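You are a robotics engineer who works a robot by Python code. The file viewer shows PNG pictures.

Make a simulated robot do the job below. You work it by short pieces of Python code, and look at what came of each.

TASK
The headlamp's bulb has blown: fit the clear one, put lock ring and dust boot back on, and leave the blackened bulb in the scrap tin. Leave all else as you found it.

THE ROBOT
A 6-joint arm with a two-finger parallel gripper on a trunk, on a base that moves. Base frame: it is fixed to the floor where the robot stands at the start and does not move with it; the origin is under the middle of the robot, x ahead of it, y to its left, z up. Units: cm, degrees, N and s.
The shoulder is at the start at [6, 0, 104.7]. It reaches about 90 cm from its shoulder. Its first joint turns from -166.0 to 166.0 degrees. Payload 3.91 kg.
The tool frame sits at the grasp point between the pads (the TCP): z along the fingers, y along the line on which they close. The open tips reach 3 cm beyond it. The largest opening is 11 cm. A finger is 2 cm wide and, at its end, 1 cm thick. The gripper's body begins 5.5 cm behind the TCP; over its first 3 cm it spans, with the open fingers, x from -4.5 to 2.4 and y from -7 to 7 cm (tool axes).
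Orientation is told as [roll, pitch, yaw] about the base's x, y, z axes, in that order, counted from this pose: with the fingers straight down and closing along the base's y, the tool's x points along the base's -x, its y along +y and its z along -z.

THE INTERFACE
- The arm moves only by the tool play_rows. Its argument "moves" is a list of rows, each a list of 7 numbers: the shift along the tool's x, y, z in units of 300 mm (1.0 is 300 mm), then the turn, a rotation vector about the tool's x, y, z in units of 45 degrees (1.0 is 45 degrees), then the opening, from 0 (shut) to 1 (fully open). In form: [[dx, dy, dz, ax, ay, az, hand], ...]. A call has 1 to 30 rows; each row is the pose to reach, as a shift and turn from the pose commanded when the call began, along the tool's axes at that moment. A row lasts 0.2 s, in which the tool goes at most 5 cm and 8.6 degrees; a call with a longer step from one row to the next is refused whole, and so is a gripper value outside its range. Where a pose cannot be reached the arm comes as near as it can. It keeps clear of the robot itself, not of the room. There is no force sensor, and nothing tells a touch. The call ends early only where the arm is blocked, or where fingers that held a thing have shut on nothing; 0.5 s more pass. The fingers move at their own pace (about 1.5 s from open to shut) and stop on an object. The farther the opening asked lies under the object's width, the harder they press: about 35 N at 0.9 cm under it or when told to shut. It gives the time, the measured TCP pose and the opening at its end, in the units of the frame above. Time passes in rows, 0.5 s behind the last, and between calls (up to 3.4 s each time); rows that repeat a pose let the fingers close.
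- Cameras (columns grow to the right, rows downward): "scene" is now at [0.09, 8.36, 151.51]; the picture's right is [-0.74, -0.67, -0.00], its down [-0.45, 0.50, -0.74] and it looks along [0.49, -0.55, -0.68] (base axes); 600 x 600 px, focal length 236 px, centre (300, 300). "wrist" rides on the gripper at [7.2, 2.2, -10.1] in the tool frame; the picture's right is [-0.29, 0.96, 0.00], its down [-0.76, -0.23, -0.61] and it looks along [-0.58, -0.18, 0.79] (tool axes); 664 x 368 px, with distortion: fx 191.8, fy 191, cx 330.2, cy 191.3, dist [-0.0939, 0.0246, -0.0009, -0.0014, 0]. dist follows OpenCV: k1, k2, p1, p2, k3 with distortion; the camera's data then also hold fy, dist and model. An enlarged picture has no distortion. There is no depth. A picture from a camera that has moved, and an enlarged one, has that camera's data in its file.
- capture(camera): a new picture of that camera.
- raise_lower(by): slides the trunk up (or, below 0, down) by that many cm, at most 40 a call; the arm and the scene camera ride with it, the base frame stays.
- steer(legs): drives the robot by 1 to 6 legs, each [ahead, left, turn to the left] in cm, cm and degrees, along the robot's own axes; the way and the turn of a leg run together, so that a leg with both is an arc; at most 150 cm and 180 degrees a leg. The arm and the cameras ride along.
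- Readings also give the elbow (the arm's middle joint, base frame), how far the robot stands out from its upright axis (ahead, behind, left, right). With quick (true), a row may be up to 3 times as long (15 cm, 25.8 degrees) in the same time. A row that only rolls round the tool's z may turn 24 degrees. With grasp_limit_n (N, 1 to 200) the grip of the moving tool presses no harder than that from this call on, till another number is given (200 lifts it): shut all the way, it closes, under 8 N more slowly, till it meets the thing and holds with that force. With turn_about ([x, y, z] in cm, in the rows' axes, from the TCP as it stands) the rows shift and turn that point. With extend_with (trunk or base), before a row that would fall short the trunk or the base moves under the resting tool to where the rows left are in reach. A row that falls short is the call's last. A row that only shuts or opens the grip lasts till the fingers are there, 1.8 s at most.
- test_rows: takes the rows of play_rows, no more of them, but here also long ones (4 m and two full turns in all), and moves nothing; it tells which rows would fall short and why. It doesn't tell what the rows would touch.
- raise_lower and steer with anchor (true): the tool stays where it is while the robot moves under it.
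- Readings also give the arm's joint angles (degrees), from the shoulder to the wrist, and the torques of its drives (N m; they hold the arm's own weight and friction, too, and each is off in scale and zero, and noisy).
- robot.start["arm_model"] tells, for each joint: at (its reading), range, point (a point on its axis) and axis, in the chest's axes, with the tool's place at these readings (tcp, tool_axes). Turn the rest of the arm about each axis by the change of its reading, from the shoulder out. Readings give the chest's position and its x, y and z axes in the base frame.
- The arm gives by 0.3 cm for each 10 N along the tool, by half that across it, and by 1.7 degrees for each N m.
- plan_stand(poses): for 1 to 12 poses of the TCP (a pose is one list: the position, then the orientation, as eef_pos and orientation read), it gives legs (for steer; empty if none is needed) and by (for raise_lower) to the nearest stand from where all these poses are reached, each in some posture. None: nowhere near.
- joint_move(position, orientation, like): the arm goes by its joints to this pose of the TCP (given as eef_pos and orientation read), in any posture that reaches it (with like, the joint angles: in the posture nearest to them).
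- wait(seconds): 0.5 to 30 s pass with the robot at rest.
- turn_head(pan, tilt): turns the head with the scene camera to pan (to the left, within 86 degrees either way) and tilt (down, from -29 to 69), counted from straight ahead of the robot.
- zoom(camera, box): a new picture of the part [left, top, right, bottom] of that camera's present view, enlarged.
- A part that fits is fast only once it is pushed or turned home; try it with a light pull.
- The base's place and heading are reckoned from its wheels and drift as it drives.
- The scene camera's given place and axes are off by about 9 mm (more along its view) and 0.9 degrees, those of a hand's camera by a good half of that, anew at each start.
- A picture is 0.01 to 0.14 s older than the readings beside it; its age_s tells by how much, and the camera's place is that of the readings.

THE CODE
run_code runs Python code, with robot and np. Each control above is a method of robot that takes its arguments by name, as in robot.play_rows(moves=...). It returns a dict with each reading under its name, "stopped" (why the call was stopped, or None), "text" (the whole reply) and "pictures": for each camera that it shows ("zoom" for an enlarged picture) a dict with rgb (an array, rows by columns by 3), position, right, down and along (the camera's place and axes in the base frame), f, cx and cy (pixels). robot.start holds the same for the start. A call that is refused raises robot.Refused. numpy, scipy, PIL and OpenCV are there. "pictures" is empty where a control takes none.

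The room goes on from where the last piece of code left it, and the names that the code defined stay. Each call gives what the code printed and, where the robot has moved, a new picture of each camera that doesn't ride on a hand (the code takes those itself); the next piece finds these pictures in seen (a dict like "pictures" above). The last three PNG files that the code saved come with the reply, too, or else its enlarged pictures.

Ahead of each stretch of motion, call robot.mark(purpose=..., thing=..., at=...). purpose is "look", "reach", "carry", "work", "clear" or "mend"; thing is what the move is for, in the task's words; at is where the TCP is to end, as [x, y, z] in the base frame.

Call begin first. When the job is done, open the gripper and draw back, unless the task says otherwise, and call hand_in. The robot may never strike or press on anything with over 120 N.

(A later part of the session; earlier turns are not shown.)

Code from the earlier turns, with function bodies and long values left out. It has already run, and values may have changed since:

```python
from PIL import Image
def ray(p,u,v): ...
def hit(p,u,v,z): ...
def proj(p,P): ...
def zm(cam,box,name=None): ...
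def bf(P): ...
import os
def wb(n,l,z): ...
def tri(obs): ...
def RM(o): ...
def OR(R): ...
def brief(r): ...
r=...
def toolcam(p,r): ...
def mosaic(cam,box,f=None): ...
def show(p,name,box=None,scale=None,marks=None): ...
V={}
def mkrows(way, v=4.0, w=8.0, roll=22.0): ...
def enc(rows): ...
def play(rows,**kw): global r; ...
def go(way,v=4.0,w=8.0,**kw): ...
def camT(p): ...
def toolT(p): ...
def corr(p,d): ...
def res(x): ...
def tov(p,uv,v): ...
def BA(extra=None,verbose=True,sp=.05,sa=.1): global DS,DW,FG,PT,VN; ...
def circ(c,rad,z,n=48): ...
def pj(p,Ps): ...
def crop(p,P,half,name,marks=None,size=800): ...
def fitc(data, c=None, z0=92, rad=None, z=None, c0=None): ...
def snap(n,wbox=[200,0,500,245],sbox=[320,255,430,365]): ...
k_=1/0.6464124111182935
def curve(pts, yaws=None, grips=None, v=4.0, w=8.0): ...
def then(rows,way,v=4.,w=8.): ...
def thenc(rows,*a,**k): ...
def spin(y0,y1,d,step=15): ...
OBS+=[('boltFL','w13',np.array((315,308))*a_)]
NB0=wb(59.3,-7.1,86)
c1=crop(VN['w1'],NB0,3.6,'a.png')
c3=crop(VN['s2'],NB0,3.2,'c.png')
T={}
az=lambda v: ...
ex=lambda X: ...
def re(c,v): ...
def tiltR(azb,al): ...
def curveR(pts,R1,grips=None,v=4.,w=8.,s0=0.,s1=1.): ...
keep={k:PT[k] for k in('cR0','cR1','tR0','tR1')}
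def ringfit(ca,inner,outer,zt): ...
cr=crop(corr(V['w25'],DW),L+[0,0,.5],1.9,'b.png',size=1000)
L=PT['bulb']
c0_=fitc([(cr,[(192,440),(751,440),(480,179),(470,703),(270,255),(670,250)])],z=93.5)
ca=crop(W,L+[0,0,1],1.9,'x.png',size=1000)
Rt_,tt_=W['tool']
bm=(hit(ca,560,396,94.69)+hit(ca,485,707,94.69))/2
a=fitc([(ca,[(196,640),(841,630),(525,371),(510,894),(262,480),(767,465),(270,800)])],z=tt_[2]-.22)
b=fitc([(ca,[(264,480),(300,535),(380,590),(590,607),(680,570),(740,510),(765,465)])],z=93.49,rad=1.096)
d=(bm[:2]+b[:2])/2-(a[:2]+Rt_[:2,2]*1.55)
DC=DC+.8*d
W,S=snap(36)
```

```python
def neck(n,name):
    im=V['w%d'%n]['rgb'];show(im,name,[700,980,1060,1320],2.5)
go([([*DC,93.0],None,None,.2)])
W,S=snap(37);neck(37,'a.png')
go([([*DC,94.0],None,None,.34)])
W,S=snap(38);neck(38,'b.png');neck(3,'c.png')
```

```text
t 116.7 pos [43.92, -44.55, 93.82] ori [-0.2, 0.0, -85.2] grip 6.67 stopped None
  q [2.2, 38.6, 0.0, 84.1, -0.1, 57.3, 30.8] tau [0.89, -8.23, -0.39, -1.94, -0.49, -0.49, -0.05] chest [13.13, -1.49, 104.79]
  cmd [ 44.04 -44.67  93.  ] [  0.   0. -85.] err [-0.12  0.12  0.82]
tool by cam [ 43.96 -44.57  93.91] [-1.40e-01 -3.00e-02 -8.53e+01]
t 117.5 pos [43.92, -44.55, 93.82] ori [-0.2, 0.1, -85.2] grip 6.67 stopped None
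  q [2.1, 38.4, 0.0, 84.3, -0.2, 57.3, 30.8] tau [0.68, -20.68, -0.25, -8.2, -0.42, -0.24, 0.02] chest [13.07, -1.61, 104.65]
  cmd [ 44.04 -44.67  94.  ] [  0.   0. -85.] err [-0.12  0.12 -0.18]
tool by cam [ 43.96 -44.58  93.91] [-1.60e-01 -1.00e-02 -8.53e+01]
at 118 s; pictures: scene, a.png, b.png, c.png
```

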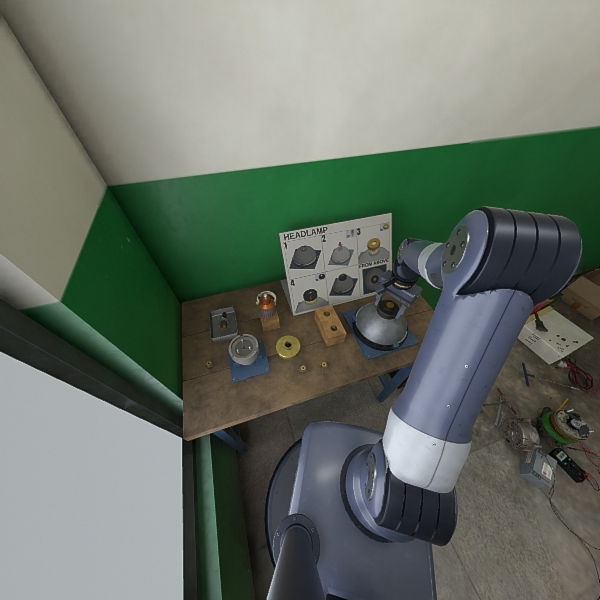

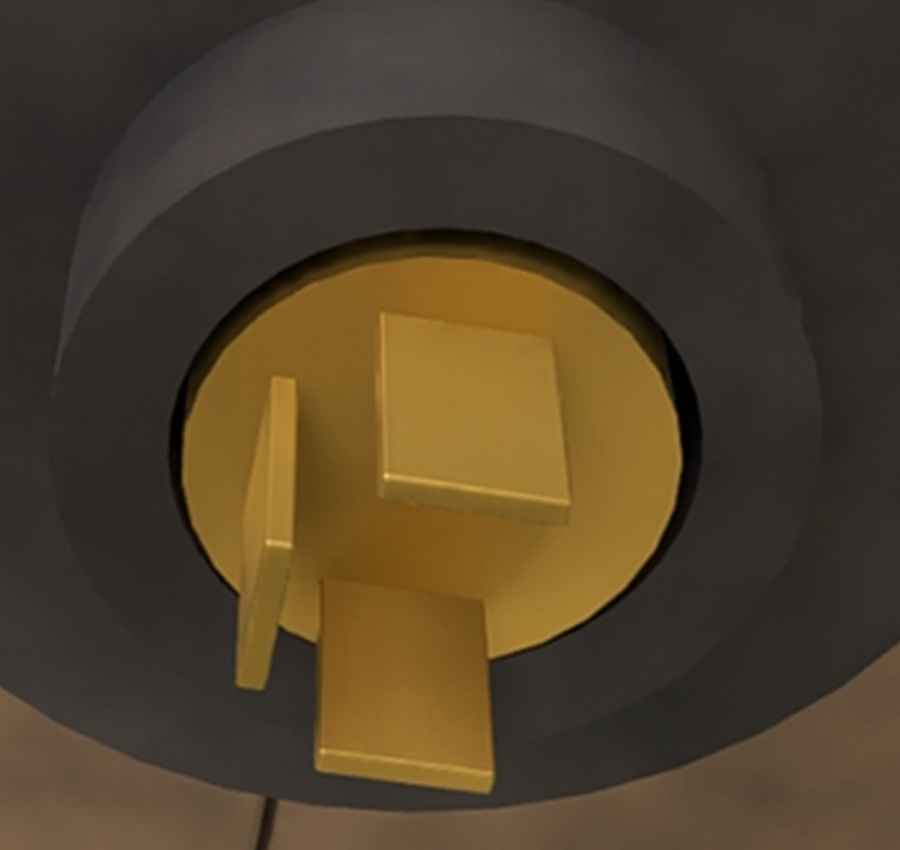

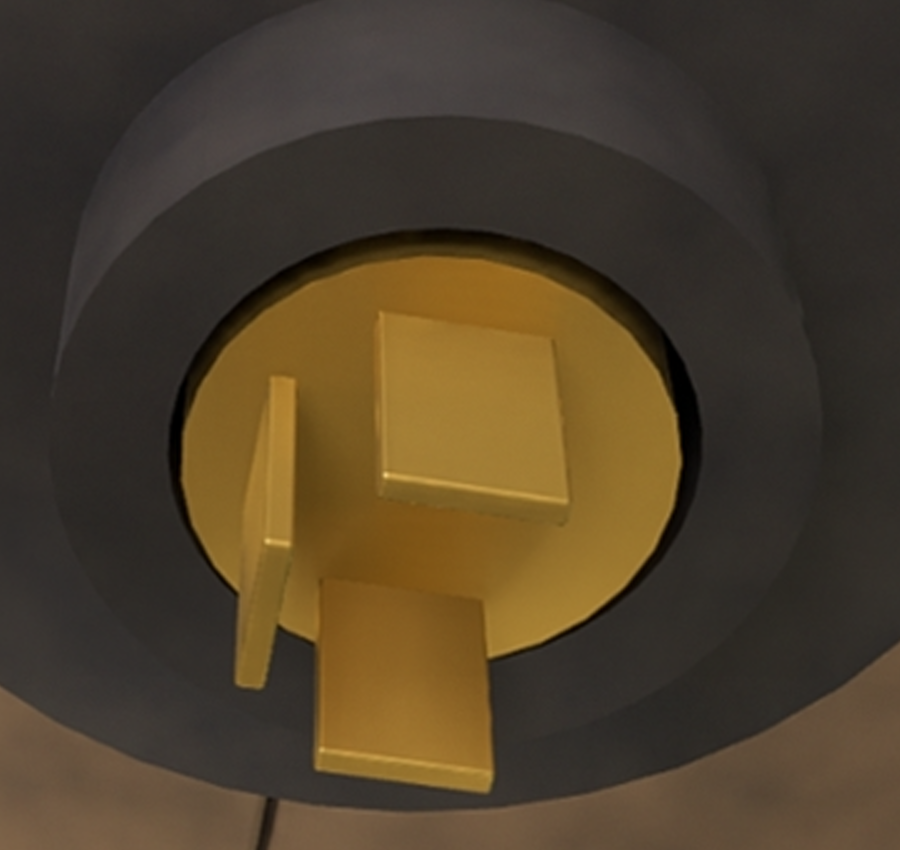

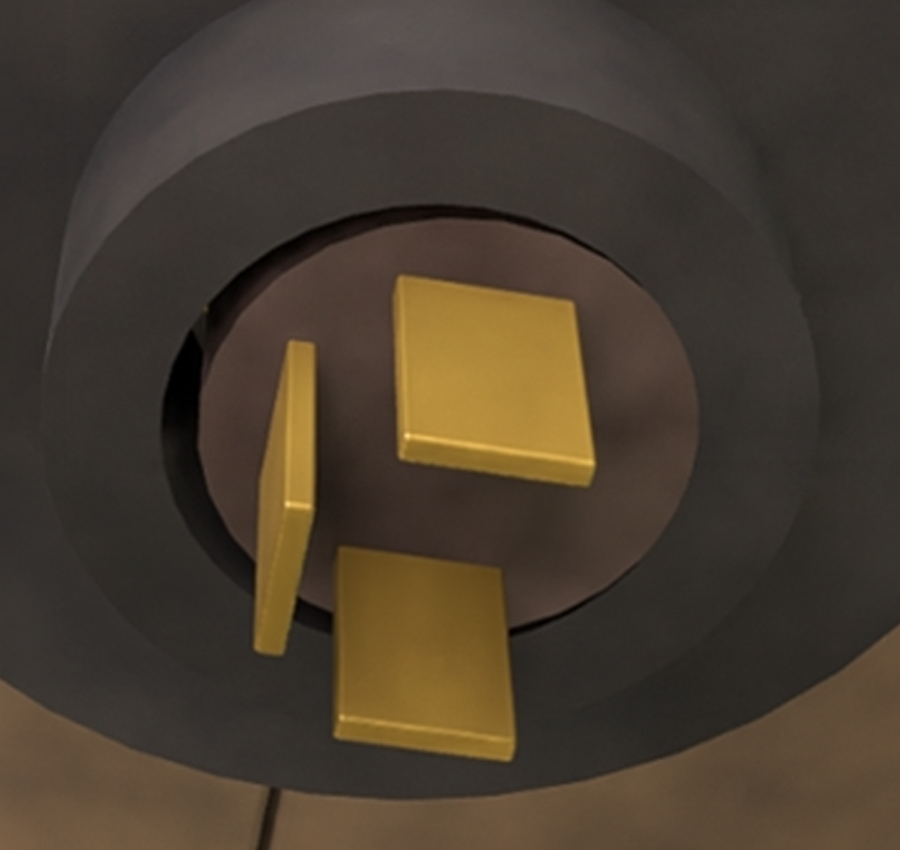

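```python
DC=DC+[.015,.03]
END=np.array([41.,-41.,108.])
robot.mark(purpose='clear',thing='dust boot',at=END.tolist())
rows=mkrows([([*DC,93.78],None,None),(None,None,8.2),([*DC,96],None,9.,2.3)])
rows=thenc(rows,[[*DC,100],END],(-85,-85),grips=[10,11],v=3.5)
play(rows)
W,S=snap(39,[130,0,630,245],[180,205,460,395])
crop(W,L-[0,0,1],4.5,'a.png');crop(S,L-[0,0,1.5],4.2,'b.png');show(S,'c.png')
```

```text
t 119.7 pos [41.14, -40.94, 108.02] ori [0.1, -0.1, -85.3] grip 11.0 stopped None
  q [2.7, 21.2, 0.0, 83.0, 0.0, 75.7, 30.2] tau [-0.65, -12.63, -0.42, -7.39, 0.02, 0.02, 0.02] chest [13.03, -1.6, 104.68]
  cmd [ 41. -41. 108.] [  0.   0. -85.] err [0.14 0.06 0.02]
tool by cam [ 41.06 -41.08 107.93] [ 1.000e-02  7.000e-02 -8.521e+01]
at 120 s; pictures: scene, a.png, b.png, c.png
```

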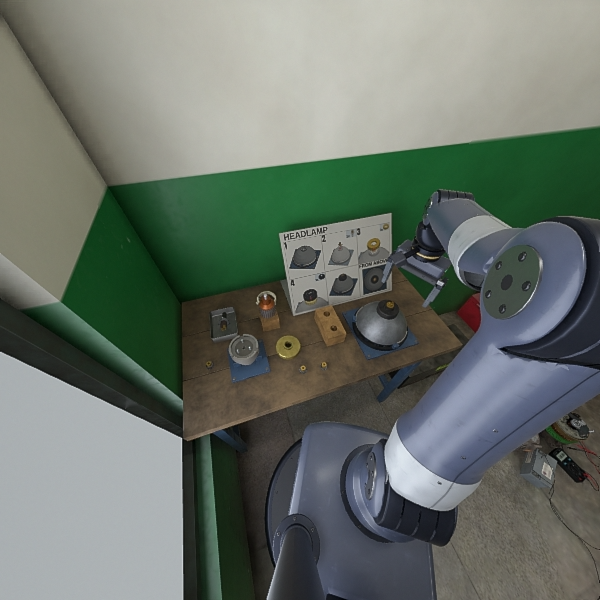

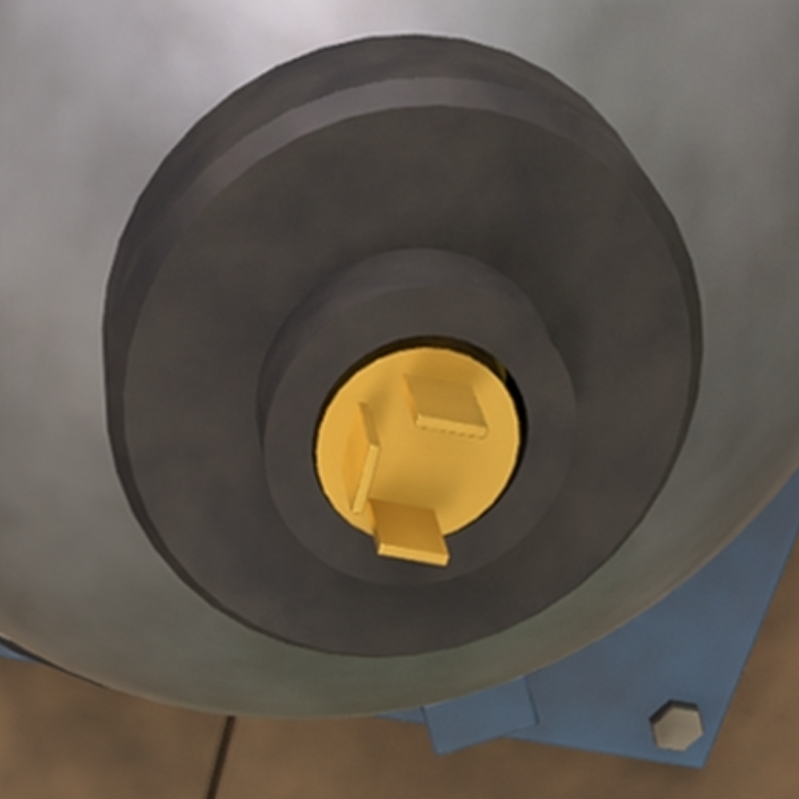

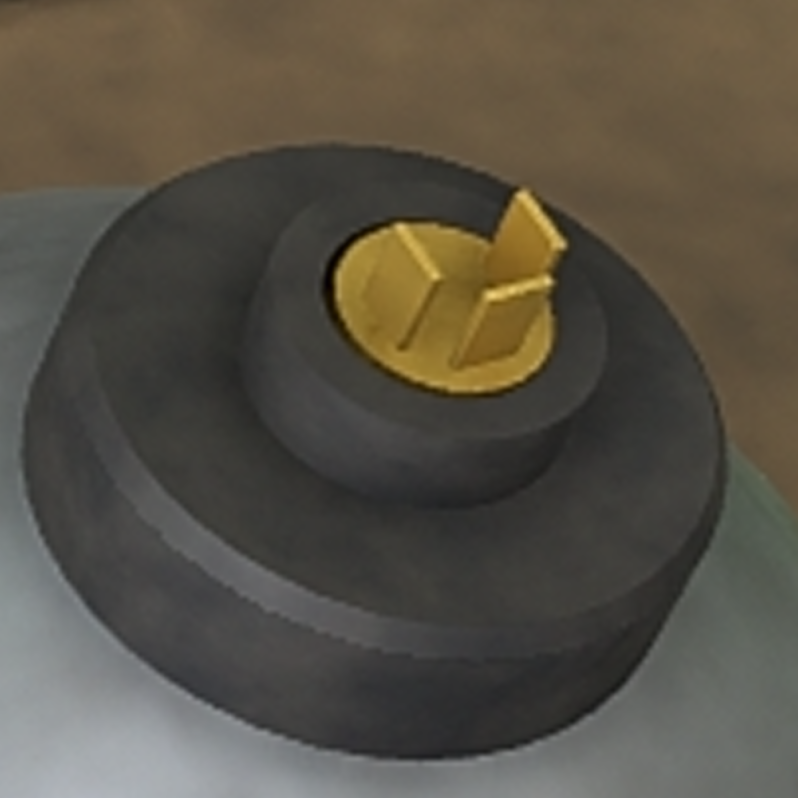

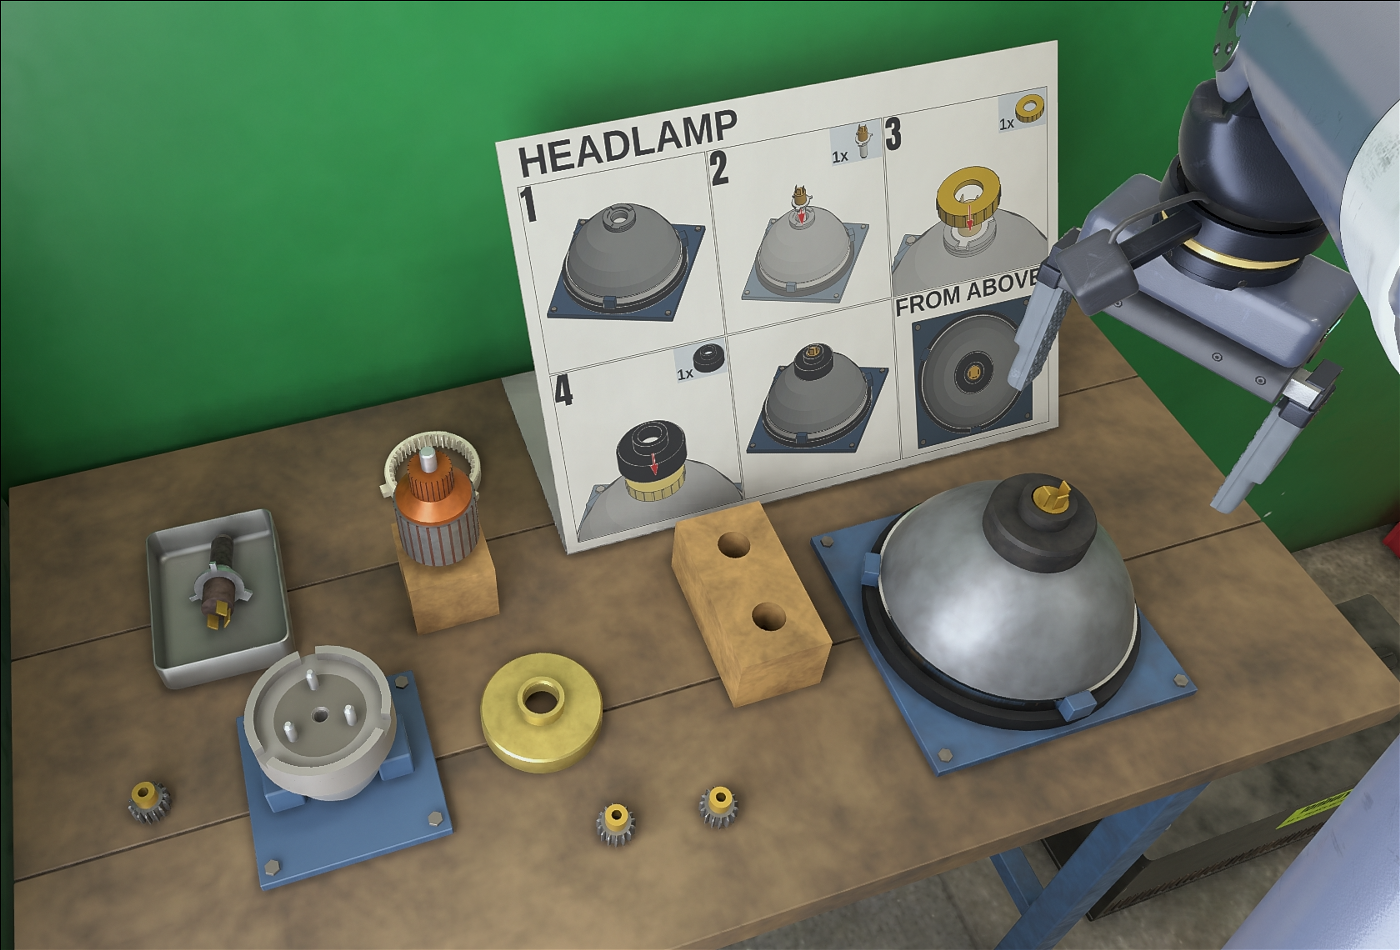

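Request:
hand_in()

```text
Handed in.
```

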